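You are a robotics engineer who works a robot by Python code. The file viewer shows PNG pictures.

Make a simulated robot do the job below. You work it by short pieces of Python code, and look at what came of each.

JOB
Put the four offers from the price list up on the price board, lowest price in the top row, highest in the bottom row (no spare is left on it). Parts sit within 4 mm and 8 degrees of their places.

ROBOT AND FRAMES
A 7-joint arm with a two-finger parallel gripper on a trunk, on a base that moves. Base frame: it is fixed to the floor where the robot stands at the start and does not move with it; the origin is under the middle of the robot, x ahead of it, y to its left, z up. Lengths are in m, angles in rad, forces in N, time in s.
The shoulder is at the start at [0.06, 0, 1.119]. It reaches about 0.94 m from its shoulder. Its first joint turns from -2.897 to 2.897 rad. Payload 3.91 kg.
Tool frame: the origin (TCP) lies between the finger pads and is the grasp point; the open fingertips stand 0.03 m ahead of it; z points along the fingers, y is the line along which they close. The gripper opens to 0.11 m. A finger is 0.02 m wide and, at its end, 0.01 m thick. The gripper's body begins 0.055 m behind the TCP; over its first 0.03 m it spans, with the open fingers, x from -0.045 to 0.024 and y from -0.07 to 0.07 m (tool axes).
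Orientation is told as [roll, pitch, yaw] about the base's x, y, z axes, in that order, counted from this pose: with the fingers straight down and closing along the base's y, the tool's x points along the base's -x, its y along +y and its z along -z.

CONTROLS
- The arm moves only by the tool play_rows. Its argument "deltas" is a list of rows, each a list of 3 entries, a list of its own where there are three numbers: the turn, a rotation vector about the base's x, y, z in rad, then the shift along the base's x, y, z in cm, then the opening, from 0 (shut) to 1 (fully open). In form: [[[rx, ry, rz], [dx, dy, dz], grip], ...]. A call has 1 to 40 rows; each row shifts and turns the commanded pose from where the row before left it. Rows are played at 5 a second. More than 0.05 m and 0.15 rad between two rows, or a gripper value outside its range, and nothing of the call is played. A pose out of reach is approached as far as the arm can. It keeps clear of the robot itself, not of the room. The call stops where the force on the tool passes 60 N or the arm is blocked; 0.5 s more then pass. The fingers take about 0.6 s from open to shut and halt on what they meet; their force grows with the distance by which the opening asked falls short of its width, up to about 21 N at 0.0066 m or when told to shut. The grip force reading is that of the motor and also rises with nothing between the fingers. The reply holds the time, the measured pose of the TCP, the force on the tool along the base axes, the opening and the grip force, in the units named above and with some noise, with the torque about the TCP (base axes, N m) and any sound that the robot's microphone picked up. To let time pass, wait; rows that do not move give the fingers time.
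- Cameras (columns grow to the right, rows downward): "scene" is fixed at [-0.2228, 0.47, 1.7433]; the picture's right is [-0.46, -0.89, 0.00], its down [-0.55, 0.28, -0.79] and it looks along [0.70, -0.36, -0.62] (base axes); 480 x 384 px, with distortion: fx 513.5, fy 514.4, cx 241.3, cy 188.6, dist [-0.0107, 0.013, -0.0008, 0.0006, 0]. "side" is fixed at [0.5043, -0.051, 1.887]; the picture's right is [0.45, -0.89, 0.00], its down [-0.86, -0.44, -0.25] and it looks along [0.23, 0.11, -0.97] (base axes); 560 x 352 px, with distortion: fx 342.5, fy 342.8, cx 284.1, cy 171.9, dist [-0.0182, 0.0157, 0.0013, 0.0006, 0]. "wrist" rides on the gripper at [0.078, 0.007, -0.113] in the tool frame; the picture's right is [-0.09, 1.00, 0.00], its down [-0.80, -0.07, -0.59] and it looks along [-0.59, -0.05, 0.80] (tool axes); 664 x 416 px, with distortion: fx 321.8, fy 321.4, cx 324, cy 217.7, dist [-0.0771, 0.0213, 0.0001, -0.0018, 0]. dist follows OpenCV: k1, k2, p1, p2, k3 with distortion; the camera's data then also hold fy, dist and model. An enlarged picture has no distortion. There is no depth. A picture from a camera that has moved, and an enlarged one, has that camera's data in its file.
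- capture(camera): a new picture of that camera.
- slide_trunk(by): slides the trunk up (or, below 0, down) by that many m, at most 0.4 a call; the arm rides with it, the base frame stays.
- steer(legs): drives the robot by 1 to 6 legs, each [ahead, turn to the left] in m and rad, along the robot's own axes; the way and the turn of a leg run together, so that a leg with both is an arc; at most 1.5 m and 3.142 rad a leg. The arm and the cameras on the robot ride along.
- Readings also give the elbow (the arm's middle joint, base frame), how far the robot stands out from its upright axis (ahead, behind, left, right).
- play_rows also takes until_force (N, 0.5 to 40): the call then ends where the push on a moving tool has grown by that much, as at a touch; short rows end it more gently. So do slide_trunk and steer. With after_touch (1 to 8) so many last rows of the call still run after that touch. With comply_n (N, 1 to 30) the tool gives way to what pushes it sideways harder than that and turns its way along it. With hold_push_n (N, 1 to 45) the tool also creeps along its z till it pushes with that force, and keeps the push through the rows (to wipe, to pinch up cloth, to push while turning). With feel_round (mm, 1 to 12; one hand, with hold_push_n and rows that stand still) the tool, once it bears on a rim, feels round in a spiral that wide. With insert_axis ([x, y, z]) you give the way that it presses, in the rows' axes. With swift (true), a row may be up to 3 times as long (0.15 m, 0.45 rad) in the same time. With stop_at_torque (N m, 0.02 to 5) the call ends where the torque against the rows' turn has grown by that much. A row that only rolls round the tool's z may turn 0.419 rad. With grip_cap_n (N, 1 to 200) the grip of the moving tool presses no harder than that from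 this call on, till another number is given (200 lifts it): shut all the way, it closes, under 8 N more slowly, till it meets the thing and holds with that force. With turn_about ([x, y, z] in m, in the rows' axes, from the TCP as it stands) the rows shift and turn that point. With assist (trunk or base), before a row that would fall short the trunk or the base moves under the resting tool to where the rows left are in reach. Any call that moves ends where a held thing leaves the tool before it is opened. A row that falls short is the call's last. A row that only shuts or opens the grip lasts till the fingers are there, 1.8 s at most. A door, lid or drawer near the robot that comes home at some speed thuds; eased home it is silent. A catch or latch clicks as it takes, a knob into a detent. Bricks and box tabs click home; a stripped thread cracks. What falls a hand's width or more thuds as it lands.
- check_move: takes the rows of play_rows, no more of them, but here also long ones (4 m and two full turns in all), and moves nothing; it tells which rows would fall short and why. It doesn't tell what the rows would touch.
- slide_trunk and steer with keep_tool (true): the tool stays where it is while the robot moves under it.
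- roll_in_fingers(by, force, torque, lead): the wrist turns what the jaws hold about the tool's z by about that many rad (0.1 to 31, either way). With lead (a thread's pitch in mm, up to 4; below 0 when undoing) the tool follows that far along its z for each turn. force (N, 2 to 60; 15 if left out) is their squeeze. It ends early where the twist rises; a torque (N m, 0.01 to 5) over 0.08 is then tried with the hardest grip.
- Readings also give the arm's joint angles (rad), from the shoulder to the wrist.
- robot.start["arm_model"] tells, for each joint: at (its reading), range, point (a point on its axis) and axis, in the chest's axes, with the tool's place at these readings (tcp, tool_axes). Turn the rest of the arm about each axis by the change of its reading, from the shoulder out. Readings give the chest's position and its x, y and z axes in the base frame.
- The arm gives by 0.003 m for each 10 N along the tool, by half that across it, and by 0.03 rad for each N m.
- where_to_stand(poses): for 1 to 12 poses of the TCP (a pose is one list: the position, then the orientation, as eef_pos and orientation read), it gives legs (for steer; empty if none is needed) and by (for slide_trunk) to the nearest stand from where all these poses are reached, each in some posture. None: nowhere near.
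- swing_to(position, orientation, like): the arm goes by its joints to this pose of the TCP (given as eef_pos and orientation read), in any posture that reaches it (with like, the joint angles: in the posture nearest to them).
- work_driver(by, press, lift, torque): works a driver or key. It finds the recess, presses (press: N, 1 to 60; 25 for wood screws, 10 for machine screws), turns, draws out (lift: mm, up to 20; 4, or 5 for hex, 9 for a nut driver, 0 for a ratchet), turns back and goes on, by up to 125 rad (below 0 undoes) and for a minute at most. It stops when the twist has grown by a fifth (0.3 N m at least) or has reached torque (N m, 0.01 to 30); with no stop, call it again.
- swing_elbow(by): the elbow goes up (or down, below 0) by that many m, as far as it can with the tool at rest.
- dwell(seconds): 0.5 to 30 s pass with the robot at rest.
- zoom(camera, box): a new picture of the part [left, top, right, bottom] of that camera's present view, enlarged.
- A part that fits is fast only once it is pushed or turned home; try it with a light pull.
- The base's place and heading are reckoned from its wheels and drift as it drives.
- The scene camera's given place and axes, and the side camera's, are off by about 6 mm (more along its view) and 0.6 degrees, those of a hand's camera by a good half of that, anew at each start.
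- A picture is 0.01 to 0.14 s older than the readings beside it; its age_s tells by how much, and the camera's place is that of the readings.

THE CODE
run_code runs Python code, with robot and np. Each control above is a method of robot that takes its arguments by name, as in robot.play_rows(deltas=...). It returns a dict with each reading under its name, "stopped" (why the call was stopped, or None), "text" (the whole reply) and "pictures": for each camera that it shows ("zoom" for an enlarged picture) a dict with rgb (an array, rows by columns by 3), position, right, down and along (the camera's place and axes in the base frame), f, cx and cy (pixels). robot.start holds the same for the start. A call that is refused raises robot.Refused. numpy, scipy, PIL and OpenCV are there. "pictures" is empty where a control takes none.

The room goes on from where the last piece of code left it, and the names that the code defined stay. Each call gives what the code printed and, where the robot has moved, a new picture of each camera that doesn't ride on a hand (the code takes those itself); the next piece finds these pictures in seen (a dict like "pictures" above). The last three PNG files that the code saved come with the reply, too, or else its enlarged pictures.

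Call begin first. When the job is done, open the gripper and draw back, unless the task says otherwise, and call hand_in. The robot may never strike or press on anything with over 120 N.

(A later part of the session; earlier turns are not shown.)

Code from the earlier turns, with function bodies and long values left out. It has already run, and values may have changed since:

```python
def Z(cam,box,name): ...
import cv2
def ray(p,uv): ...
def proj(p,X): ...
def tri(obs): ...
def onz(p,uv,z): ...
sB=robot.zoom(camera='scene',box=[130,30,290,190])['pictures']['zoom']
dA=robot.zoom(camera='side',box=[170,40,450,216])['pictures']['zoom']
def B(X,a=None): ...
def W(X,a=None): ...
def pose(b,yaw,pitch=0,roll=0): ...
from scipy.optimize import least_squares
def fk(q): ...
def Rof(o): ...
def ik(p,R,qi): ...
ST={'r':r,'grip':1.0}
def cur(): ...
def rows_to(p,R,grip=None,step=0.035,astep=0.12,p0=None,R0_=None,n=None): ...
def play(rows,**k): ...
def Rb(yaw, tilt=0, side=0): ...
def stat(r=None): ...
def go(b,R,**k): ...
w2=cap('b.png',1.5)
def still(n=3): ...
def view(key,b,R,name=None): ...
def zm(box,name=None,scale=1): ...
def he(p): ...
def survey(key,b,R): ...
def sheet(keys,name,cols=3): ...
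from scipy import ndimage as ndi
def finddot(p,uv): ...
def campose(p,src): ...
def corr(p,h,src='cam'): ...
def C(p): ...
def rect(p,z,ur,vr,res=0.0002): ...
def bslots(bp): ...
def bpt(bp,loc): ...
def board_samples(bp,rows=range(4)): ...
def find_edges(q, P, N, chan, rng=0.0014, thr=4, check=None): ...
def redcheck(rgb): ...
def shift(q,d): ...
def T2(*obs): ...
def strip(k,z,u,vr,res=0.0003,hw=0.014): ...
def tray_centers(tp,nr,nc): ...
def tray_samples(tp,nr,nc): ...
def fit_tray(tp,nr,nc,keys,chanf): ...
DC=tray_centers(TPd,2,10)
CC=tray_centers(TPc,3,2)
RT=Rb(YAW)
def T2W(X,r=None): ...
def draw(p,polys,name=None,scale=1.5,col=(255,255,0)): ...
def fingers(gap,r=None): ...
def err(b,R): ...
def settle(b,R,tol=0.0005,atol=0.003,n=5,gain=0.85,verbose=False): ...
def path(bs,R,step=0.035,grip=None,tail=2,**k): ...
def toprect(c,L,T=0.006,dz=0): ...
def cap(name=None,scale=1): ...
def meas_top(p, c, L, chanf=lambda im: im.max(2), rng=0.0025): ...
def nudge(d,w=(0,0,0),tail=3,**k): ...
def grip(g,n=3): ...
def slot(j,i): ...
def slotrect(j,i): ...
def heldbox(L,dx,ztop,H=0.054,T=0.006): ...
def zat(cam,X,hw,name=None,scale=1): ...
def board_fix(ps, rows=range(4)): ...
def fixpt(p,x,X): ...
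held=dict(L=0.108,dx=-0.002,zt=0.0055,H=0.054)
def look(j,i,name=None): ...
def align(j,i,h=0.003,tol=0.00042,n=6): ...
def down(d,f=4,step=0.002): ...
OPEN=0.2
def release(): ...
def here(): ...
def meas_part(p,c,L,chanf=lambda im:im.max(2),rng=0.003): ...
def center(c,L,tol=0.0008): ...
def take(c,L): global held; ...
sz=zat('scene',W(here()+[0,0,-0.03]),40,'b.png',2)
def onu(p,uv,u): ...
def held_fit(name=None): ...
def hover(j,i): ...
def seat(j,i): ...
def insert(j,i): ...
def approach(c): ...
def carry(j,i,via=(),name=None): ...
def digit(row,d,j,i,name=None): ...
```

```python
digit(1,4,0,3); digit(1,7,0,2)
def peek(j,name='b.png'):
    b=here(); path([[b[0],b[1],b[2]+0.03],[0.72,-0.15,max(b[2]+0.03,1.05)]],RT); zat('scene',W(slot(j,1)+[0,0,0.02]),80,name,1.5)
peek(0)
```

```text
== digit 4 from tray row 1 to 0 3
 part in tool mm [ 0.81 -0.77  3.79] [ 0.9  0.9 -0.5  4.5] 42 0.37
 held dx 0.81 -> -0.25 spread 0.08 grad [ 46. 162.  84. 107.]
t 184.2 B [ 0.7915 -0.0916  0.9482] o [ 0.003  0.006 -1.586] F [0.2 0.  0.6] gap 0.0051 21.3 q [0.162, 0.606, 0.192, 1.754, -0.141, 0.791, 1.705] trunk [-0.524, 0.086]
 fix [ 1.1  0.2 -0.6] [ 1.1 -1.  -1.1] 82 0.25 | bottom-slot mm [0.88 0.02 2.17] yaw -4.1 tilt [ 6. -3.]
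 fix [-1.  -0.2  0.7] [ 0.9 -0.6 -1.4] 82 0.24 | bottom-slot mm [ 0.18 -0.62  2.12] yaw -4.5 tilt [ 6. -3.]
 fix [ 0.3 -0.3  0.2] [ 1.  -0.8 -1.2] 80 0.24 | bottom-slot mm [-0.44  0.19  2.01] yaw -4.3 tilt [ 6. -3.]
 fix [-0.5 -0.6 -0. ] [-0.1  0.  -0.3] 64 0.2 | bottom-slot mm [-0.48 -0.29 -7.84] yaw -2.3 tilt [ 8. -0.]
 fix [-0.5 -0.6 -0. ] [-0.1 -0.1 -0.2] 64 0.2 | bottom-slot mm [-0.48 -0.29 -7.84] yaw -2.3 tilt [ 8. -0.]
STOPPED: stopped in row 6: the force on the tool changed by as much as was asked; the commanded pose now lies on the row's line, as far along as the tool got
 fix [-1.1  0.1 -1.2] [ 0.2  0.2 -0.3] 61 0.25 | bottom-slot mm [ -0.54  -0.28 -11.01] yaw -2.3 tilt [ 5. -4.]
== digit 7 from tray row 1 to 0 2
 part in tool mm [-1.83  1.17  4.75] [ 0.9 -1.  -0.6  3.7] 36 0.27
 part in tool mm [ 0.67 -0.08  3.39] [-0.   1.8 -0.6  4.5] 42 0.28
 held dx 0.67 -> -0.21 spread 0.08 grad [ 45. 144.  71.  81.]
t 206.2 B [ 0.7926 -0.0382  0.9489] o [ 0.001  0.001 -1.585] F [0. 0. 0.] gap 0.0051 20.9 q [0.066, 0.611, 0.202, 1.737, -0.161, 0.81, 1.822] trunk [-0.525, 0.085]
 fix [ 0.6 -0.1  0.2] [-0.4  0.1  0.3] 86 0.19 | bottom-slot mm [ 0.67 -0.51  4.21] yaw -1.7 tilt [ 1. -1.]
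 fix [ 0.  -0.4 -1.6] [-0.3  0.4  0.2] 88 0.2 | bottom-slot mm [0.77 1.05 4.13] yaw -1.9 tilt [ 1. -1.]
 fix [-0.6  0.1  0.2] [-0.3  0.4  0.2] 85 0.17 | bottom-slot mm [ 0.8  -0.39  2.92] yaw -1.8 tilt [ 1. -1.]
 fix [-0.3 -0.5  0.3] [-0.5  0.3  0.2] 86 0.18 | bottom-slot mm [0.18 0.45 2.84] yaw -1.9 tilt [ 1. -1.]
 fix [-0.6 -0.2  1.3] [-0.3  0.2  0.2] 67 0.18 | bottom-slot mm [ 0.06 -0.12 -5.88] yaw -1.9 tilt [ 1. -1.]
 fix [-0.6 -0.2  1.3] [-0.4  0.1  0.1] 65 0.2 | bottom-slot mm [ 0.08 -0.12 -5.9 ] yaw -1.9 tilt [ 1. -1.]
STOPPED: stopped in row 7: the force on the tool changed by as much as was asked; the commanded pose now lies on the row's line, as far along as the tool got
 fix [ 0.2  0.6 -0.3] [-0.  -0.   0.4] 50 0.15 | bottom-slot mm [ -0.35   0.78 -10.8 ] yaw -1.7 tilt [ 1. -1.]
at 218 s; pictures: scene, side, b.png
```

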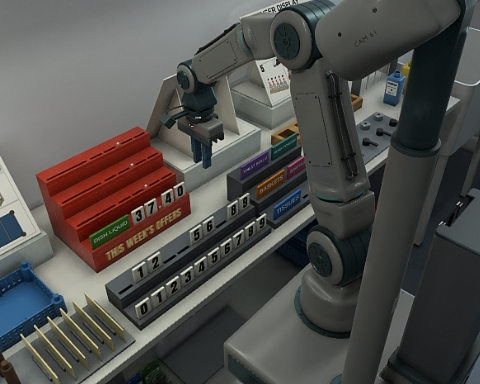

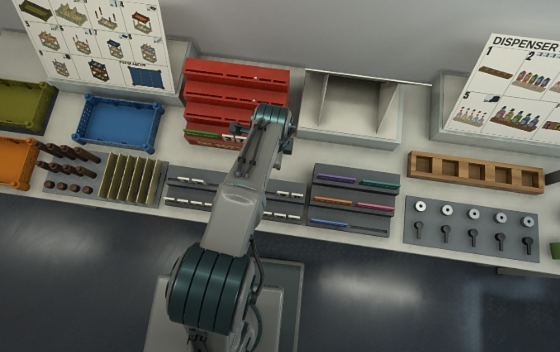

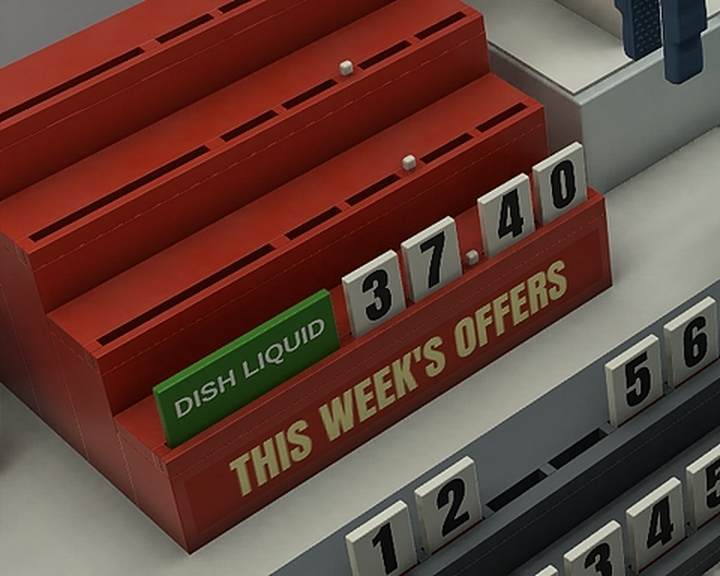

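```python
print('list corner',B(onz(w2,(130,200),1.165)), B(tri([(w2,(130,200)),(sB,(129,118)),(dA,(271,58))])[0]))
import io,contextlib
_carry=carry
def digit(row,d,j,i,name=None):
    print('== digit',d,'from tray row',row,'to',j,i)
    c=DC[row,d]; approach(c); take(c,0.034); carry(j,i,via=[(0.75,slot(j,i)[1])],name=name); insert(j,i)
def approach(c):
    b=here(); zs=max(b[2]+0.025,1.0,c[2]+0.07)
    path([[b[0],b[1],zs],[min(b[0],0.73),b[1],zs],[c[0],c[1],max(c[2]+0.09,1.0)],c+[0,0,0.04]],RT,grip=OPEN)
    r=path([c+[0,0,0.004]],RT,step=0.01,tail=3,until_force=4); assert not r['stopped']
def peek(j,name='b.png'):
    b=here(); z=max(b[2]+0.03,1.05); path([[b[0],b[1],z],[0.72,b[1],z],[0.70,-0.2,z]],RT); zat('scene',W(slot(j,1)+[0,0,0.02]),80,name,1.5)
digit(1,8,1,4); digit(1,6,1,3); peek(1)
```

```text
list corner [ 0.9001 -0.207   1.165 ] [ 0.9018 -0.2064  1.1647]
== digit 8 from tray row 1 to 1 4
 part in tool mm [-1.4   2.45  3.78] [ 0.4  1.2 -1.1  4.5] 42 0.33
 part in tool mm [-0.58  1.7   3.7 ] [0.7 0.2 0.5 2.4] 42 0.11
 part in tool mm [-1.31  0.53  5.54] [ 0.8 -1.8 -1.6  3.1] 36 0.22
 held dx -1.31 -> -1.39 spread 0.04 grad [ 32.  34.  35. 136.]
t 231.6 B [ 0.8431 -0.1334  0.9944] o [ 0.001 -0.003 -1.576] F [-0.2  0.5  0.2] gap 0.005 21.3 q [0.197, 0.649, 0.164, 1.51, -0.124, 0.991, 1.606] trunk [-0.524, 0.086]
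 fix [-0.7  1.7 -0.1] [ 0.7  0.6 -0.8] 114 0.2 | bottom-slot mm [ 0.8  -0.36  5.09] yaw 6.2 tilt [-3. -1.]
 fix [-0.1  0.3 -0.3] [ 0.6  0.8 -1. ] 114 0.19 | bottom-slot mm [ 0.24 -0.97  3.68] yaw 5.9 tilt [-3. -1.]
 fix [ 1.  -0.1  0.1] [ 0.4  0.3 -0.9] 108 0.19 | bottom-slot mm [-0.59 -0.02  3.38] yaw 6.0 tilt [-3. -1.]
 fix [ 0.4  0.1 -0. ] [ 0.4  0.7 -0.9] 113 0.19 | bottom-slot mm [ 0.21 -0.77  3.25] yaw 6.1 tilt [-3. -1.]
 fix [ 0.  -1.3 -0.9] [ 0.2  0.4 -1.1] 106 0.16 | bottom-slot mm [-1.11 -0.71  2.88] yaw 5.9 tilt [-3. -1.]
 fix [-0.3 -0.1 -0.7] [ 0.4  0.6 -1. ] 111 0.17 | bottom-slot mm [0.05 0.2  2.78] yaw 5.9 tilt [-3. -1.]
 fix [ 1.5 -0.2 -0. ] [ 0.2  0.6 -0.7] 94 0.23 | bottom-slot mm [ 0.31  0.34 -5.23] yaw 6.3 tilt [-3. -1.]
 fix [ 1.5 -0.2 -0. ] [ 0.3  0.6 -0.7] 94 0.25 | bottom-slot mm [ 0.31  0.35 -5.23] yaw 6.2 tilt [-3. -1.]
STOPPED: stopped in row 11: the force on the tool changed by as much as was asked; the commanded pose now lies on the row's line, as far along as the tool got
 fix [0.1 1.  0.4] [ 0.8  0.2 -1.2] 80 0.23 | bottom-slot mm [  0.41   0.38 -11.75] yaw 3.8 tilt [-3. -1.]
== digit 6 from tray row 1 to 1 3
 part in tool mm [1.3  1.35 3.84] [0.7 0.5 0.4 5. ] 42 0.17
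 part in tool mm [ 1.23 -0.11  2.88] [ 1.1  0.  -0.6  6.6] 42 0.35
 held dx 1.23 -> -0.37 spread 0.04 grad [ 74. 172.  91.  89.]
t 257.8 B [ 0.8417 -0.0901  0.9903] o [-0.002 -0.005 -1.576] F [0.5 0.  0.3] gap 0.0052 20.9 q [0.124, 0.654, 0.162, 1.515, -0.126, 0.984, 1.679] trunk [-0.525, 0.085]
 fix [ 1.  -0.4 -0.2] [ 0.4  0.8 -1. ] 96 0.24 | bottom-slot mm [0.29 0.61 3.55] yaw 5.9 tilt [-5.  2.]
 fix [-0.2  0.1 -0.3] [ 0.6  0.8 -1.2] 94 0.2 | bottom-slot mm [-0.36 -0.07  3.43] yaw 5.7 tilt [-5.  2.]
 fix [ 0.1  0.5 -0.4] [-0.1  0.8 -0.2] 80 0.31 | bottom-slot mm [-0.27  0.53 -5.7 ] yaw 6.7 tilt [-5.  2.]
 fix [ 0.2  0.5 -0.4] [-0.3  0.9 -0.1] 80 0.33 | bottom-slot mm [-0.26  0.51 -5.69] yaw 6.8 tilt [-5.  2.]
STOPPED: stopped in row 8: the force on the tool changed by as much as was asked; the commanded pose now lies on the row's line, as far along as the tool got
 fix [ 0.3  0.3 -1. ] [-0.2  0.5  0.3] 67 0.41 | bottom-slot mm [  0.31   0.33 -10.61] yaw 7.2 tilt [-5.  2.]
at 269 s; pictures: scene, side, b.png
```

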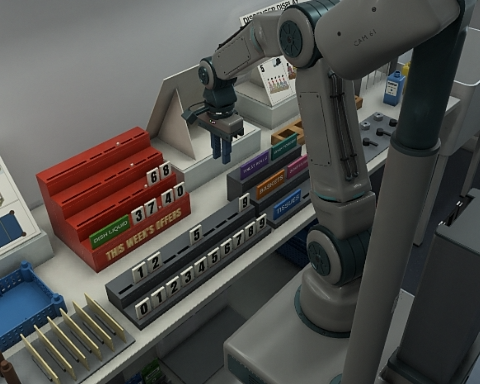

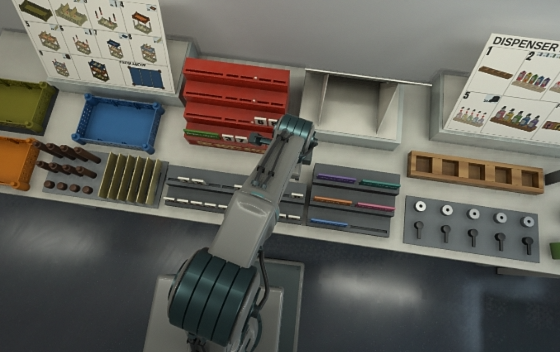

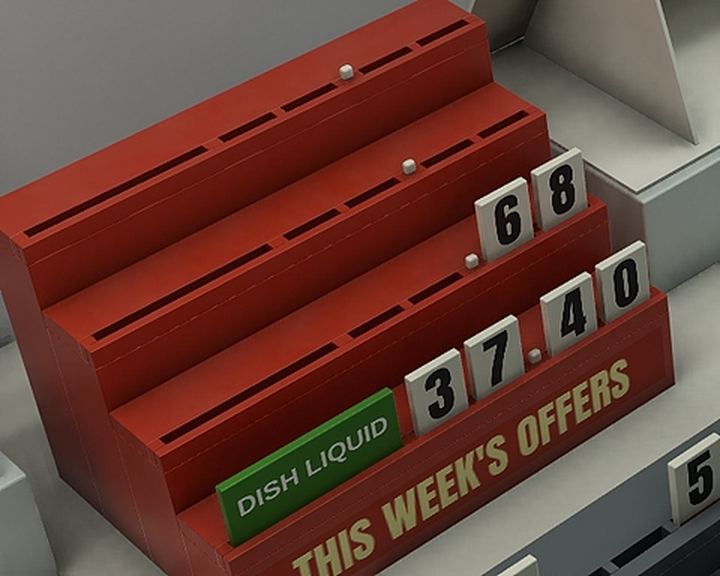

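```python
digit(0,4,1,2); digit(1,2,1,1); peek(1)
```

```text
== digit 4 from tray row 0 to 1 2
 part in tool mm [ 0.03 -0.11  4.65] [-0.  -0.3 -2.   2.7] 42 0.22
 held dx 0.03 -> -0.79 spread 0.04 grad [121.  92.  57.  57.]
t 281.9 B [ 0.8445 -0.0389  0.9931] o [ 0.004 -0.001 -1.587] F [-0.3 -0.2 -0.1] gap 0.0049 20.4 q [0.059, 0.661, 0.201, 1.496, -0.147, 0.995, 1.791] trunk [-0.525, 0.085]
 fix [-0.3  1.   0.6] [0.1 0.7 0.3] 129 0.19 | bottom-slot mm [ 1.63 -0.11  5.45] yaw -3.8 tilt [-1. -4.]
 fix [-0.  -0.9 -0.6] [-0.2  0.1  0. ] 116 0.16 | bottom-slot mm [ 0.18 -1.47  4.43] yaw -4.0 tilt [-1. -4.]
 fix [ 0.2  0.7 -0.9] [0.2 0.5 0.3] 119 0.17 | bottom-slot mm [0.09 0.38 2.77] yaw -3.7 tilt [-1. -4.]
 fix [-0.1  0.5  0.3] [ 0.7  0.5 -0.8] 108 0.21 | bottom-slot mm [ 0.29  0.43 -5.16] yaw -1.9 tilt [5. 4.]
 fix [-0.1  0.5  0.3] [ 0.7  0.4 -0.8] 104 0.21 | bottom-slot mm [ 0.3   0.43 -5.17] yaw -1.8 tilt [5. 4.]
STOPPED: stopped in row 10: the force on the tool changed by as much as was asked; the commanded pose now lies on the row's line, as far along as the tool got
 fix [-0.   0.1  0.2] [ 0.6 -0.  -0.6] 89 0.19 | bottom-slot mm [  0.26   0.7  -11.01] yaw -1.7 tilt [5. 4.]
== digit 2 from tray row 1 to 1 1
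 part in tool mm [0.02 1.82 4.64] [0.4 0.9 0.3 5. ] 42 0.14
 part in tool mm [-0.87  1.01  4.61] [1.  1.7 0.2 4.9] 40 0.11
 part in tool mm [-0.97 -0.67  4.73] [0.6 1.6 1.  8. ] 42 0.36
 held dx -0.97 -> -1.25 spread 0.04 grad [ 43. 136. 103.  68.]
t 306.2 B [0.8432 0.0029 0.9929] o [ 0.006  0.003 -1.582] F [-0.2 -0.3 -0.1] gap 0.0048 21.0 q [0.002, 0.674, 0.223, 1.477, -0.162, 1.004, 1.869] trunk [-0.524, 0.086]
 fix [0.5 0.8 0.3] [ 0.6  0.8 -1.4] 99 0.2 | bottom-slot mm [0.71 0.29 4.77] yaw -0.4 tilt [ 3. -6.]
 fix [ 0.9 -0.  -0.4] [ 0.3 -0.5 -0.9] 88 0.2 | bottom-slot mm [ 0.03 -0.4   2.48] yaw 0.1 tilt [ 3. -6.]
 fix [-0.1  0.8 -0.8] [-0.5  1.6  0.6] 82 0.19 | bottom-slot mm [ 0.4  -0.23 -5.73] yaw -0.4 tilt [ 7. -4.]
 fix [-0.1  0.8 -0.8] [-0.5  1.6  0.7] 83 0.21 | bottom-slot mm [ 0.39 -0.23 -5.72] yaw -0.4 tilt [ 7. -4.]
STOPPED: stopped in row 6: the force on the tool changed by as much as was asked; the commanded pose now lies on the row's line, as far along as the tool got
 fix [-1.   0.4 -1.2] [ 0.3  0.5 -0.5] 70 0.21 | bottom-slot mm [ -0.05   0.12 -10.57] yaw 0.5 tilt [ 3. -5.]
at 318 s; pictures: scene, side, b.png
```

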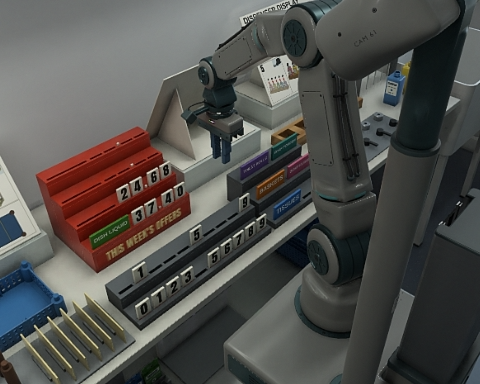

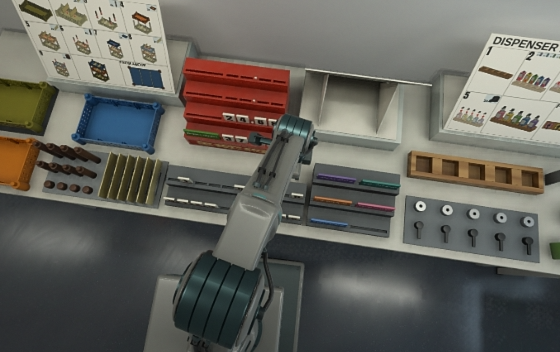

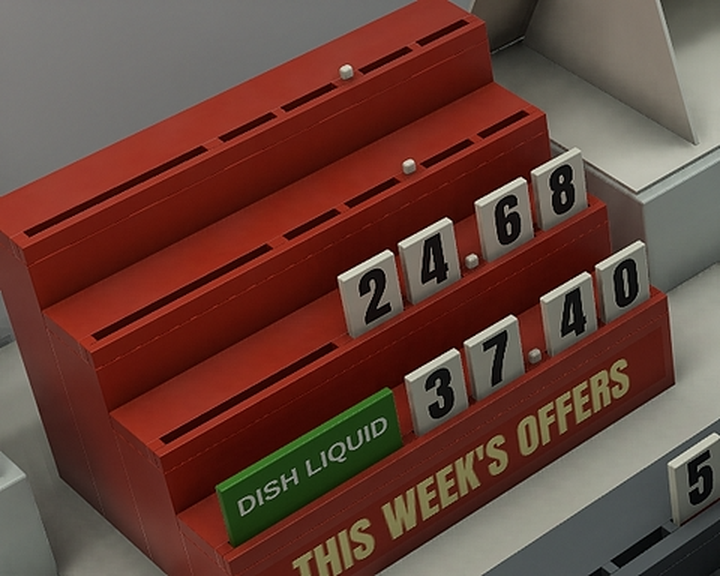

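```python
def card_to_hover(rc,j,name='a.png'):
    c=CC[rc]; approach(c); take(c,0.108); carry(j,0,via=[(0.71,slot(j,0)[1])],name=name)
card_to_hover((2,0),1)
e,yaw,ps=look(1,0,'c.png'); zat('scene',W(slot(1,0)+[0,0,0.02]),45,'b.png',1.5);
```

```text
part in tool mm [-3.   -2.6  17.99] [ -1.4  -4.1 -13.6   5.9] 31 0.59
 part in tool mm [ 5.09  1.93 -7.34] [ 1.5  1.5 11.3  5.6] 26 0.36
 part in tool mm [-1.8  -0.48  3.91] [ 1.   0.1 -0.6  9.4] 22 0.42
 held dx -1.8 -> -1.74 spread 0.0 grad [ 52.  51. 120.  53.]
t 333.5 B [0.846  0.0881 0.9911] o [-0.003 -0.004 -1.588] F [ 0.1  0.5 -0.2] gap 0.0053 21.2 q [-0.129, 0.742, 0.253, 1.367, -0.194, 1.061, 2.026] trunk [-0.524, 0.086]
 fix [-0.5  0.5 -0.5] [ 1.2 -0.2 -1.1] 47 0.16 | bottom-slot mm [1.09 2.18 2.98] yaw -6.2 tilt [-4.  3.]
at 334 s; pictures: scene, side, a.png, c.png, b.png
```

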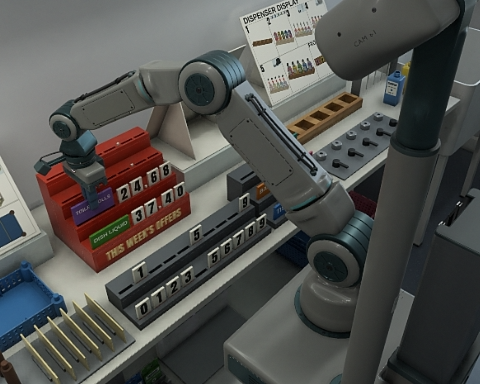

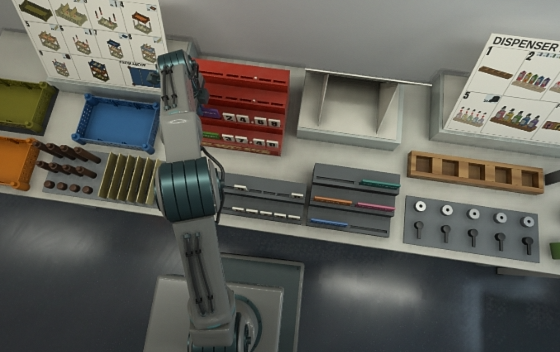

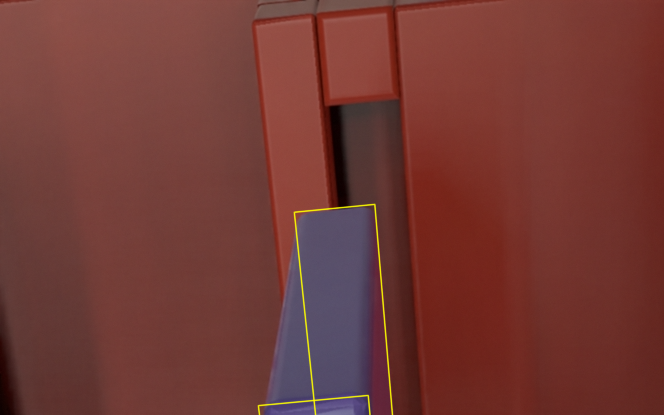

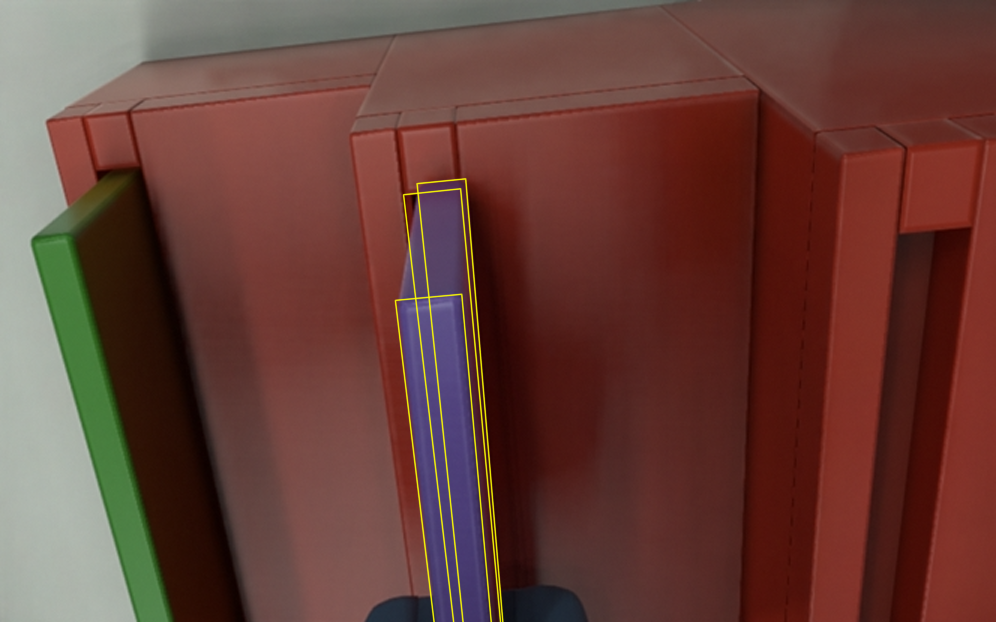

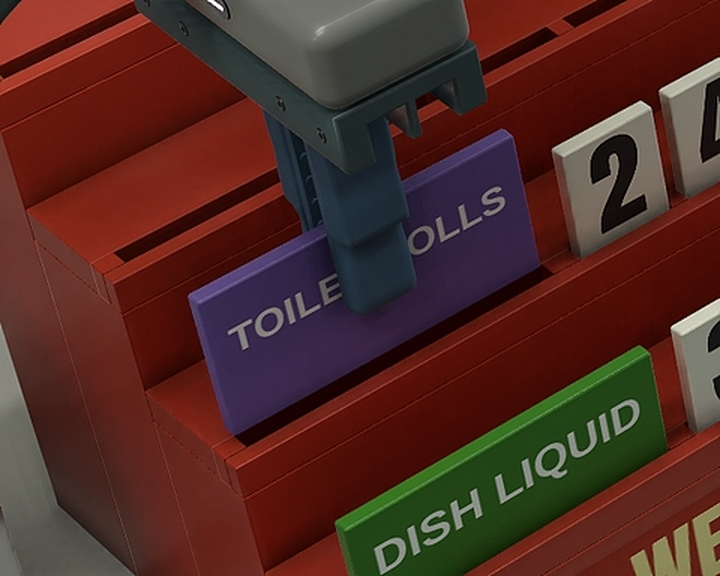

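```python
def meas_part(p,c,L,chanf=lambda im:im.max(2),rng=0.003):
    x=np.zeros(4); q=C(p); card=L>0.05
    def mod(x):
        P=[];N=[];T=0.0058
        for t in np.linspace(-.15 if card else -.42,.42,15):
            for sg in (-1,1): P.append([sg*T/2,t*L,0]); N.append([-sg,0,0])
        for t in np.linspace(-.25,.25,6):
            for sg in ((1,) if card else (-1,1)): P.append([t*T,sg*(L-0.0003)/2,0]); N.append([0,-sg,0])
        return W(W(np.array(P),-0.012+x[3])+c+x[:3]),W(W(np.array(N,float),-0.012))
    for it in range(3):
        P,N=mod(x); i,uv,nn=find_edges(q,P,N,chanf(p['rgb']),rng=rng if it==0 else 0.0008,thr=3)
        def f(x):
            res=np.sum((proj(q,mod(x)[0][i])-uv)*nn,1); res=np.sign(res)*np.sqrt(0.49*np.log1p(res**2/0.49))
            return np.r_[res,x/[0.01,0.01,0.0001 if card else 0.001,0.003 if card else 0.01]]
        s=least_squares(f,x,x_scale=1e-3); x=s.x
    rel=Rof(p['r']['orientation']).T@(W(c+x[:3])-np.array(p['r']['eef_pos']))
    return rel,x,len(i),np.median(np.abs(s.fun))
insert(1,0); peek(1)
```

```text
fix [-0.5  0.5 -0.5] [ 1.2 -0.2 -1.1] 47 0.16 | bottom-slot mm [1.09 2.18 2.97] yaw -6.2 tilt [-4.  3.]
 fix [ 0.9  1.  -0.3] [ 0.5 -0.2 -0.3] 52 0.13 | bottom-slot mm [1.17 0.72 2.98] yaw 4.6 tilt [ 6. -3.]
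 fix [0.5 0.2 0.4] [-0.3 -0.3  0.5] 50 0.11 | bottom-slot mm [-1.04  0.33  3.2 ] yaw -5.6 tilt [ 5. -1.]
 fix [ 1.   1.3 -0.4] [ 0.8 -0.4 -0.1] 51 0.1 | bottom-slot mm [ 1.24 -0.42  2.92] yaw 2.8 tilt [ 3. -1.]
 fix [ 0.6  0.6 -0.2] [ 0.6 -0.4 -0.2] 51 0.11 | bottom-slot mm [-0.13 -0.24  3.72] yaw 2.7 tilt [ 3. -1.]
 fix [0.9 1.7 0.7] [ 0.7 -0.5 -0.1] 39 0.08 | bottom-slot mm [-0.38 -0.52 -4.51] yaw 2.8 tilt [ 3. -1.]
 fix [0.9 1.7 0.7] [ 0.8 -0.5 -0.1] 39 0.08 | bottom-slot mm [-0.38 -0.52 -4.51] yaw 2.8 tilt [ 3. -1.]
 fix [0.6 1.3 0.4] [ 0.5 -0.3 -0. ] 30 0.12 | bottom-slot mm [ -0.36  -0.7  -12.98] yaw 2.9 tilt [ 1. -1.]
at 348 s; pictures: scene, side, b.png
```

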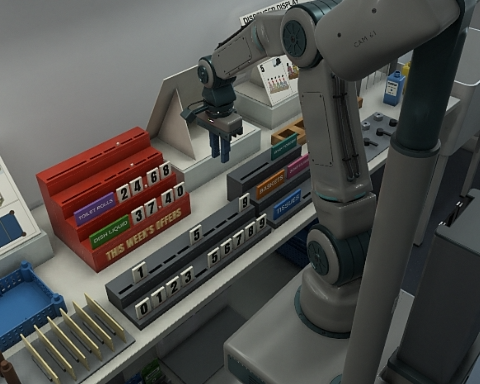

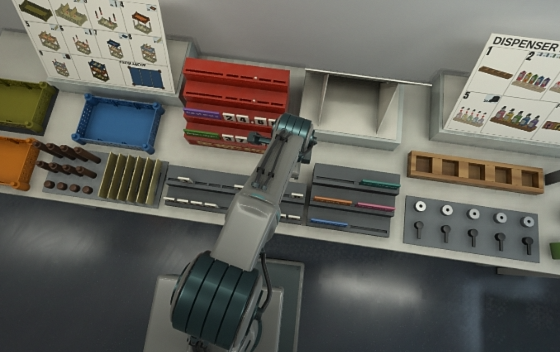

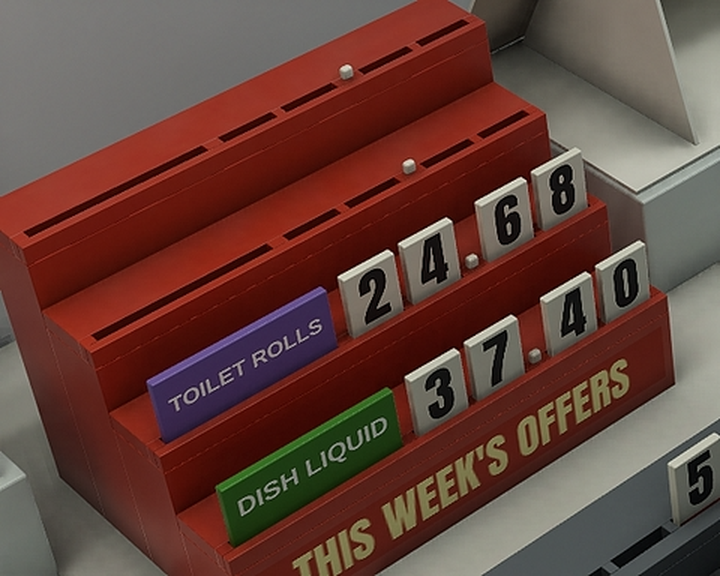

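```python
c=DC[0,0]; approach(c); take(c,0.034); carry(2,4,via=[(0.75,slot(2,4)[1])])
zat('scene',W([0.9,-0.17,1.12]),70,'a.png',1.5); zat('side',W([0.9,-0.17,1.15]),70,'b.png',1.5);
```

```text
part in tool mm [ 1.39 -0.81  4.41] [ 0.4  0.7 -0.2  2.1] 42 0.23
 part in tool mm [ 0.25 -0.14  4.37] [ 1.5  1.1 -0.2  1.2] 42 0.2
 held dx 0.25 -> -0.87 spread 0.0 grad [ 36.  36. 124. 142.]
t 365.4 B [ 0.8921 -0.1319  1.0356] o [ 0.002 -0.004 -1.59 ] F [-0.  -0.4  0.3] gap 0.0051 21.3 q [0.168, 0.735, 0.15, 1.227, -0.113, 1.183, 1.602] trunk [-0.524, 0.086]
at 365 s; pictures: scene, side, a.png, b.png
```

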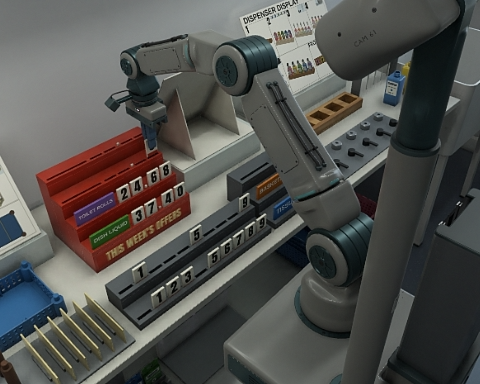

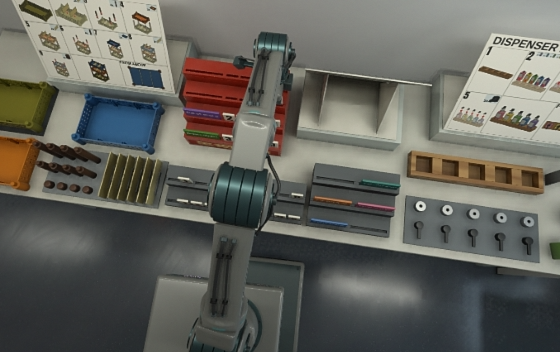

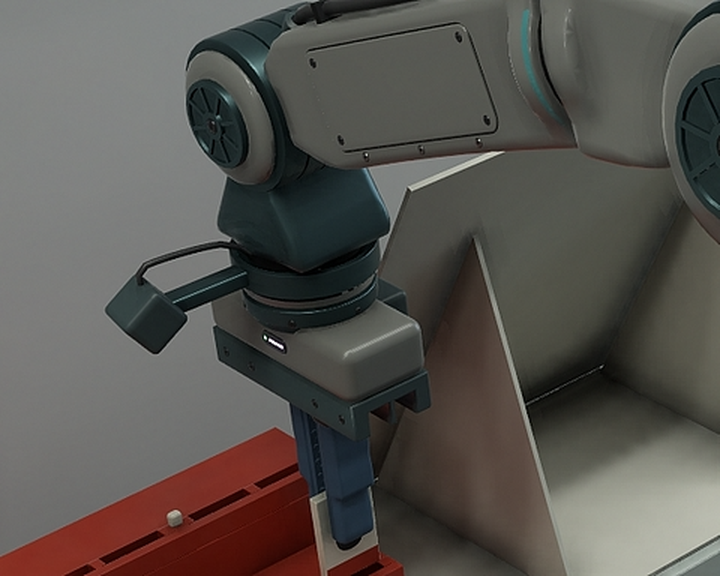

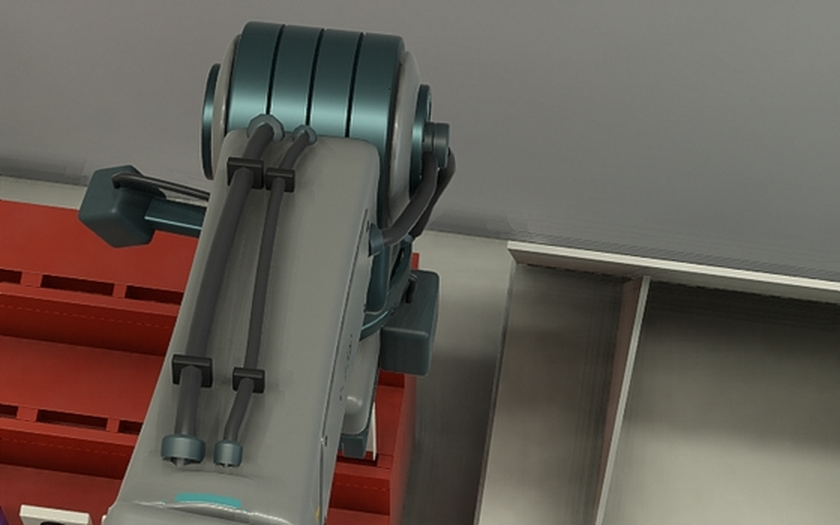

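```python
insert(2,4); digit(0,5,2,3); digit(0,8,2,2); peek(2)
```

```text
fix [-0.4  0.4 -0.8] [0.2 0.1 0.2] 91 0.14 | bottom-slot mm [0.28 0.78 4.67] yaw -6.8 tilt [-4. -2.]
 fix [-0.  -0.5  0.9] [-0.4 -0.3  0.3] 92 0.15 | bottom-slot mm [1.12 0.03 3.41] yaw -6.8 tilt [-4. -2.]
 fix [-0.8 -0.  -0. ] [-0.  -0.   0.1] 89 0.17 | bottom-slot mm [-0.18  0.33  3.25] yaw -7.0 tilt [-4. -2.]
 fix [-0.9 -0.2 -0.1] [-0.1  0.   0.1] 75 0.18 | bottom-slot mm [-0.43  0.43 -6.14] yaw -7.0 tilt [-4. -2.]
 fix [-0.9 -0.2 -0.1] [-0.1  0.   0.1] 75 0.17 | bottom-slot mm [-0.43  0.43 -6.14] yaw -7.0 tilt [-4. -2.]
STOPPED: stopped in row 9: the force on the tool changed by as much as was asked; the commanded pose now lies on the row's line, as far along as the tool got
 fix [-0.1  0.6  0.7] [ 0.  -0.3 -0. ] 76 0.2 | bottom-slot mm [  0.34  -0.48 -11.36] yaw -7.1 tilt [-4. -2.]
== digit 5 from tray row 0 to 2 3
 part in tool mm [1.19 0.87 3.98] [0.4 0.9 0.2 1.7] 40 0.18
 part in tool mm [0.44 0.08 4.  ] [0.1 0.2 0.4 2.4] 42 0.25
 held dx 0.44 -> -0.42 spread 0.08 grad [ 93. 159. 108.  65.]
t 390.6 B [ 0.8934 -0.0906  1.0332] o [ 0.001  0.005 -1.581] F [ 0.3 -0.1  0.3] gap 0.005 20.5 q [0.127, 0.742, 0.192, 1.22, -0.136, 1.192, 1.67] trunk [-0.524, 0.086]
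 fix [-0.4 -0.6  0.4] [-1.  -0.3  0.8] 86 0.19 | bottom-slot mm [1.16 0.87 3.96] yaw 2.7 tilt [ 5. -1.]
 fix [ 0.7 -0.2 -0.5] [-0.6 -0.4  0.8] 77 0.12 | bottom-slot mm [ 0.06 -0.43  4.74] yaw 2.7 tilt [ 5. -1.]
 fix [ 0.1  0.2 -0.3] [-0.4 -0.   0.3] 74 0.2 | bottom-slot mm [ 0.31 -0.55 -3.36] yaw 4.3 tilt [ 5. -0.]
 fix [ 0.1  0.2 -0.4] [-0.4 -0.   0.4] 74 0.2 | bottom-slot mm [ 0.31 -0.56 -3.38] yaw 4.3 tilt [ 5. -0.]
STOPPED: stopped in row 12: the force on the tool changed by as much as was asked; the commanded pose now lies on the row's line, as far along as the tool got
 fix [ 0.3 -0.1 -0.6] [-0.7  0.   1. ] 71 0.18 | bottom-slot mm [ -0.08  -0.21 -11.02] yaw 3.0 tilt [6. 1.]
== digit 8 from tray row 0 to 2 2
 part in tool mm [-1.9   0.91  4.85] [ 0.8  0.   0.2 -0.6] 42 0.19
 part in tool mm [-0.8   0.91  5.14] [ 1.5  0.2 -0.5  0. ] 42 0.19
 part in tool mm [-0.93  0.09  5.93] [-0.   0.2 -1.4  1.1] 42 0.16
 held dx -0.93 -> -1.37 spread 0.0 grad [69. 73. 69. 79.]
t 416.8 B [ 0.8914 -0.0386  1.0356] o [-0.003  0.004 -1.59 ] F [-0.3 -0.1  0.5] gap 0.0049 20.8 q [0.087, 0.752, 0.272, 1.21, -0.194, 1.208, 1.799] trunk [-0.524, 0.086]
 fix [-0.1  0.4 -0. ] [ 0.2 -0.2  0.1] 103 0.15 | bottom-slot mm [-1.62 -0.06  3.85] yaw -7.0 tilt [4. 3.]
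 fix [ 1.  -0.1  0. ] [ 0.2 -0.7 -0. ] 103 0.16 | bottom-slot mm [-0.53 -0.46  3.75] yaw -7.1 tilt [4. 3.]
 fix [-0.1 -0.7 -0.2] [-0.  -0.4 -0.1] 105 0.16 | bottom-slot mm [-0.46 -0.26  4.64] yaw -7.1 tilt [4. 3.]
 fix [-0.1 -0.1 -0.6] [ 0.2 -0.   0.1] 94 0.19 | bottom-slot mm [-0.53 -0.39 -4.92] yaw -6.9 tilt [4. 3.]
 fix [-0.  -0.1 -0.6] [ 0.1 -0.1  0.1] 94 0.18 | bottom-slot mm [-0.52 -0.39 -4.94] yaw -7.0 tilt [4. 3.]
 fix [-0.  -0.1 -0.8] [0.  0.3 0.2] 87 0.2 | bottom-slot mm [  0.18  -0.6  -12.04] yaw -6.9 tilt [4. 2.]
at 429 s; pictures: scene, side, b.png
```

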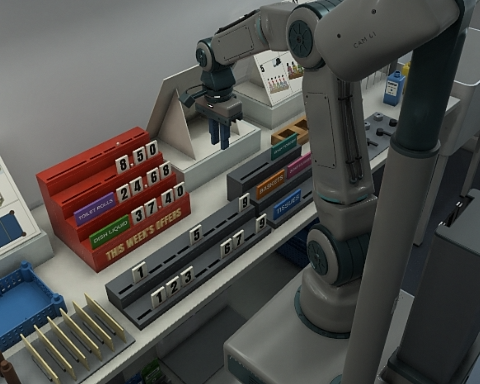

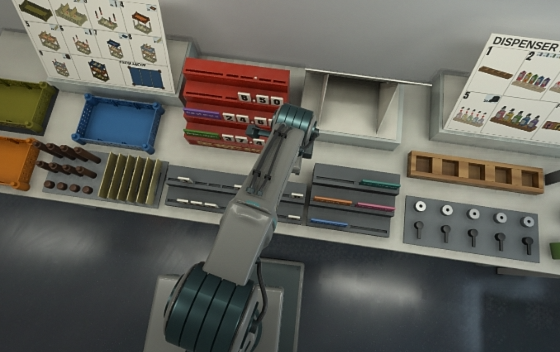

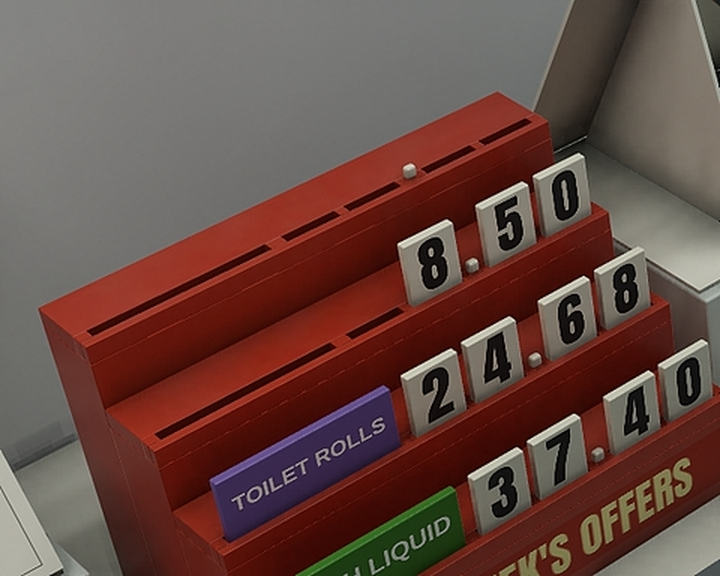

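```python
digit(0,1,2,1); card_to_hover((2,1),2)
e,yaw,ps=look(2,0,'c.png'); zat('scene',W(slot(2,0)+[0,0,0.02]),45,'b.png',1.5);
```

```text
== digit 1 from tray row 0 to 2 1
 part in tool mm [-0.65  1.86  3.24] [1.1 0.5 0.4 1.8] 37 0.17
 part in tool mm [-0.79  0.5   4.22] [ 0.6  1.9 -0.2  1.7] 42 0.2
 held dx -0.79 -> -1.95 spread 0.04 grad [136. 158.  93.  90.]
t 445.1 B [0.8917 0.0051 1.0357] o [ 0.001  0.001 -1.58 ] F [ 0.2 -1.   0.2] gap 0.0048 21.5 q [0.04, 0.771, 0.321, 1.182, -0.236, 1.223, 1.881] trunk [-0.524, 0.086]
 fix [-0.3  0.1 -0.5] [-0.3 -0.1  0.1] 73 0.13 | bottom-slot mm [-1.79  1.45  5.3 ] yaw 3.0 tilt [ 1. -1.]
 fix [-0.3  0.3 -0.5] [0. 0. 0.] 70 0.14 | bottom-slot mm [-0.85  1.    3.62] yaw 3.0 tilt [ 1. -1.]
 fix [0.4 0.  0.1] [-0.2 -0.2  0.3] 74 0.12 | bottom-slot mm [-0.13 -0.74  3.59] yaw 3.2 tilt [1. 1.]
 fix [-1.1  0.2 -0.9] [-0.2 -0.   0.1] 75 0.14 | bottom-slot mm [0.17 0.6  4.  ] yaw 3.0 tilt [ 1. -1.]
 fix [ 0.6  0.6 -0.1] [ 0.2 -0.4  0.1] 70 0.14 | bottom-slot mm [-1.21  0.72  2.76] yaw 3.0 tilt [1. 1.]
 fix [ 0.6 -0.2  0.3] [-0.1 -0.5  0. ] 70 0.14 | bottom-slot mm [-0.05 -0.07  2.5 ] yaw 2.9 tilt [1. 1.]
 fix [-0.1  0.  -0.9] [-0.2  0.3  0.4] 65 0.17 | bottom-slot mm [-0.23 -0.13 -5.24] yaw 3.3 tilt [ 1. -1.]
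 fix [-0.1  0.  -0.9] [-0.2  0.3  0.3] 64 0.17 | bottom-slot mm [-0.22 -0.14 -5.26] yaw 3.3 tilt [ 1. -1.]
STOPPED: stopped in row 10: the force on the tool changed by as much as was asked; the commanded pose now lies on the row's line, as far along as the tool got
 fix [-1.1  0.9 -0.9] [-0.2  0.3  1.1] 57 0.2 | bottom-slot mm [  0.18  -0.44 -11.39] yaw 1.0 tilt [-0. -0.]
 part in tool mm [0.11 0.99 3.58] [ 1.5 -0.7  0.  -0.3] 35 0.42
 part in tool mm [-0.55 -1.09  2.99] [-0.2 -0.3 -0.  -1.4] 22 0.21
 part in tool mm [0.03 0.92 4.28] [ 0.3 -0.9  0.  -0.5] 34 0.49
 part in tool mm [-0.01  0.89  4.28] [ 0.3 -0.8  0.  -0.5] 34 0.51
 held dx -0.01 -> -0.15 spread 0.04 grad [128.  67.  46.  40.]
t 478.7 B [0.8935 0.0837 1.0332] o [-0.002 -0.003 -1.586] F [-0.6  0.7 -0.6] gap 0.0053 21.5 q [-0.079, 0.841, 0.358, 1.07, -0.278, 1.276, 2.014] trunk [-0.523, 0.087]
 fix [0.3 0.8 0. ] [ 0.2 -0.1  0.4] 42 0.12 | bottom-slot mm [-0.47  0.18  3.19] yaw -2.7 tilt [-3.  2.]
at 479 s; pictures: scene, side, a.png, c.png, b.png
```

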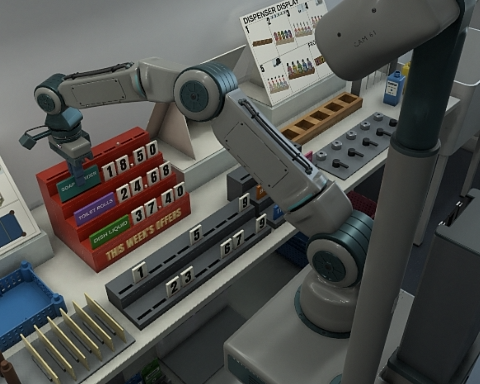

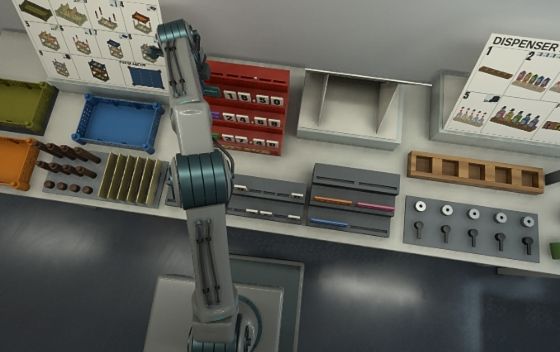

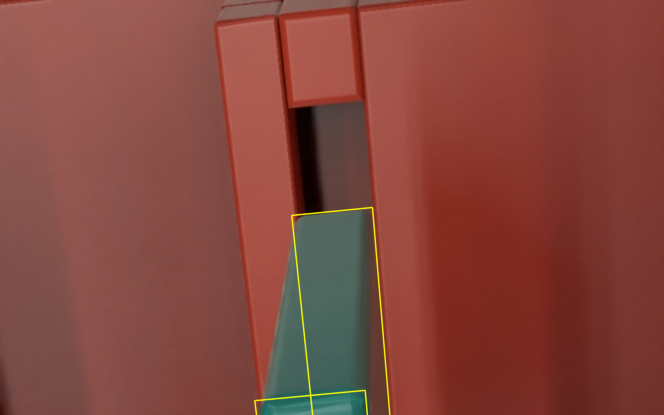

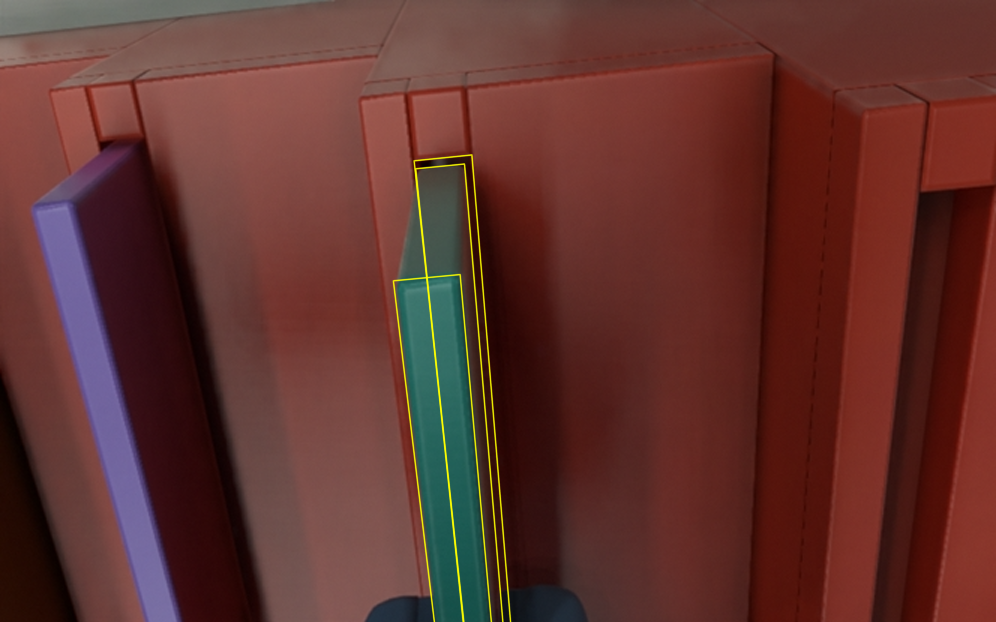

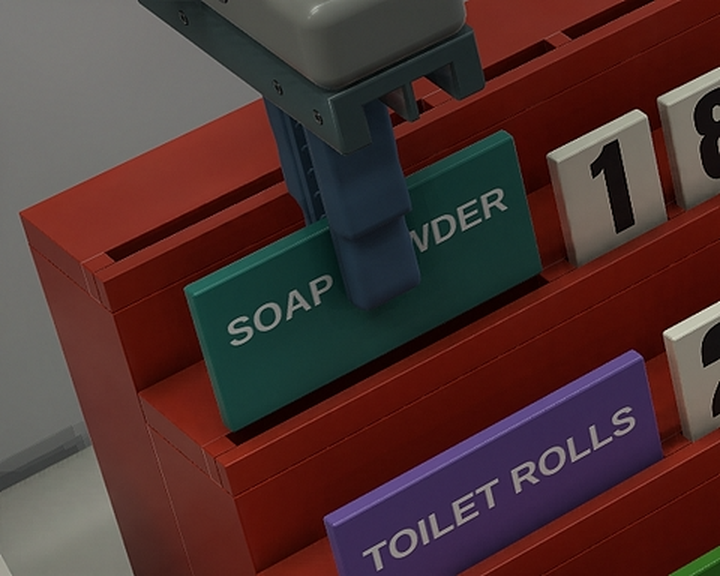

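```python
insert(2,0); peek(2)
r=robot.slide_trunk(by=0.06); ST['r']=r; stat()
for b in (slot(3,0)+[0,0,0.11],slot(3,4)+[0,0,0.11],DC[0,2]+[0,0,0.004],DC[1,5]+[0,0,0.004]):
    print(b,robot.check_move(deltas=rows_to(W(b),RT))['text'])
```

```text
fix [0.3 0.8 0. ] [ 0.2 -0.1  0.3] 42 0.1 | bottom-slot mm [-0.47  0.19  3.2 ] yaw -2.7 tilt [-3.  2.]
 fix [ 0.2 -0.1  0.2] [ 0.  -0.1 -0.2] 34 0.07 | bottom-slot mm [-0.66 -0.58 -6.1 ] yaw 0.7 tilt [-0. -2.]
 fix [ 0.2 -0.1  0.2] [-0.  -0.1 -0.1] 34 0.1 | bottom-slot mm [-0.65 -0.59 -6.13] yaw 0.8 tilt [-0. -2.]
 fix [0.8 0.4 0.4] [ 0.4 -0.3 -0.4] 30 0.09 | bottom-slot mm [ -0.81   0.23 -12.47] yaw 0.5 tilt [-0. -0.]
t 491.5 B [ 0.7012 -0.201   1.1457] o [ 0.     0.    -1.582] F [0.4 0.3 0.2] gap 0.0221 0.1 q [0.496, 0.236, 0.267, 1.885, -0.073, 1.031, 1.41] trunk [-0.583, 0.027]
[0.9442 0.0834 1.1259] every row is in reach
[ 0.9416 -0.134   1.1259] every row is in reach
[0.5888 0.0694 0.8871] every row is in reach
[ 0.6473 -0.0571  0.922 ] every row is in reach
at 491 s; pictures: scene, side, b.png
```

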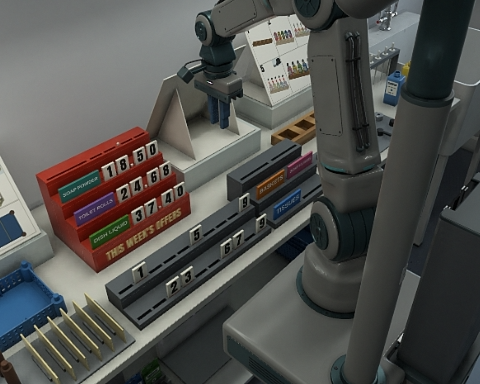

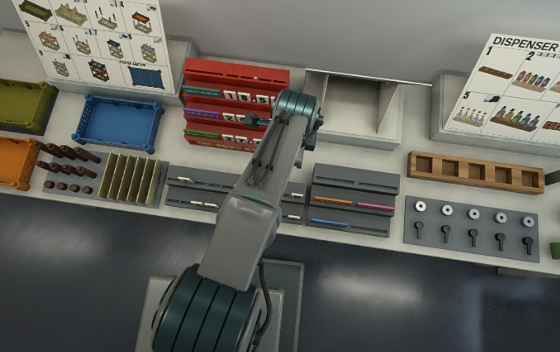

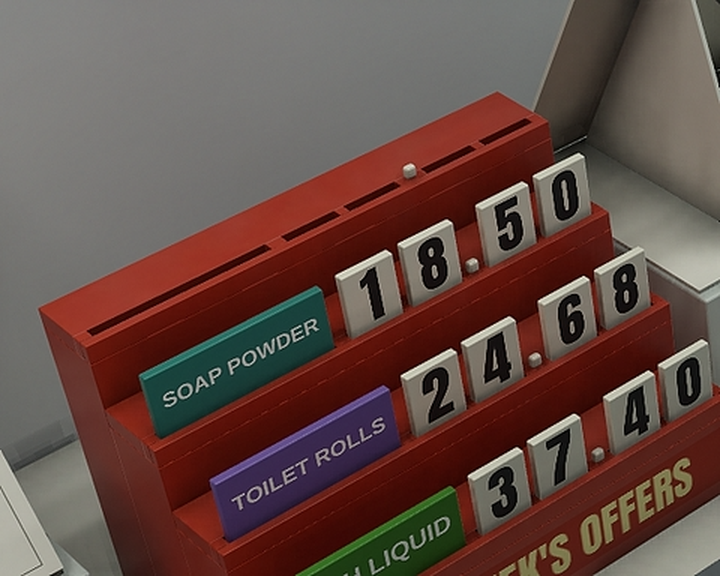

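```python
c=DC[1,5]; approach(c); take(c,0.034); carry(3,4,via=[(0.75,slot(3,4)[1])])
e,yaw,ps=look(3,4,'c.png'); zat('side',W([0.9,-0.17,1.15]),70,'b.png',1.5);
```

```text
part in tool mm [0.3  1.19 2.93] [0.  0.7 0.5 4.5] 40 0.16
 part in tool mm [-0.51 -0.93  2.88] [1.4 0.8 0.  6.4] 42 0.19
 part in tool mm [ 0.08 -0.24  1.87] [1.5 1.3 0.5 6.5] 42 0.24
 held dx 0.08 -> -0.92 spread 0.0 grad [ 63. 114. 158. 149.]
t 507.9 B [ 0.9414 -0.1329  1.0764] o [ 0.001  0.001 -1.583] F [-1.1 -0.  -0.7] gap 0.0055 20.3 q [0.195, 0.927, 0.258, 0.937, -0.215, 1.3, 1.63] trunk [-0.583, 0.027]
 fix [ 0.1 -0.6 -1.4] [-0.3 -0.1  0.4] 32 0.37 | bottom-slot mm [ 0.01 -0.4   5.35] yaw 0.3 tilt [ 1. -1.]
at 508 s; pictures: scene, side, c.png, b.png
```

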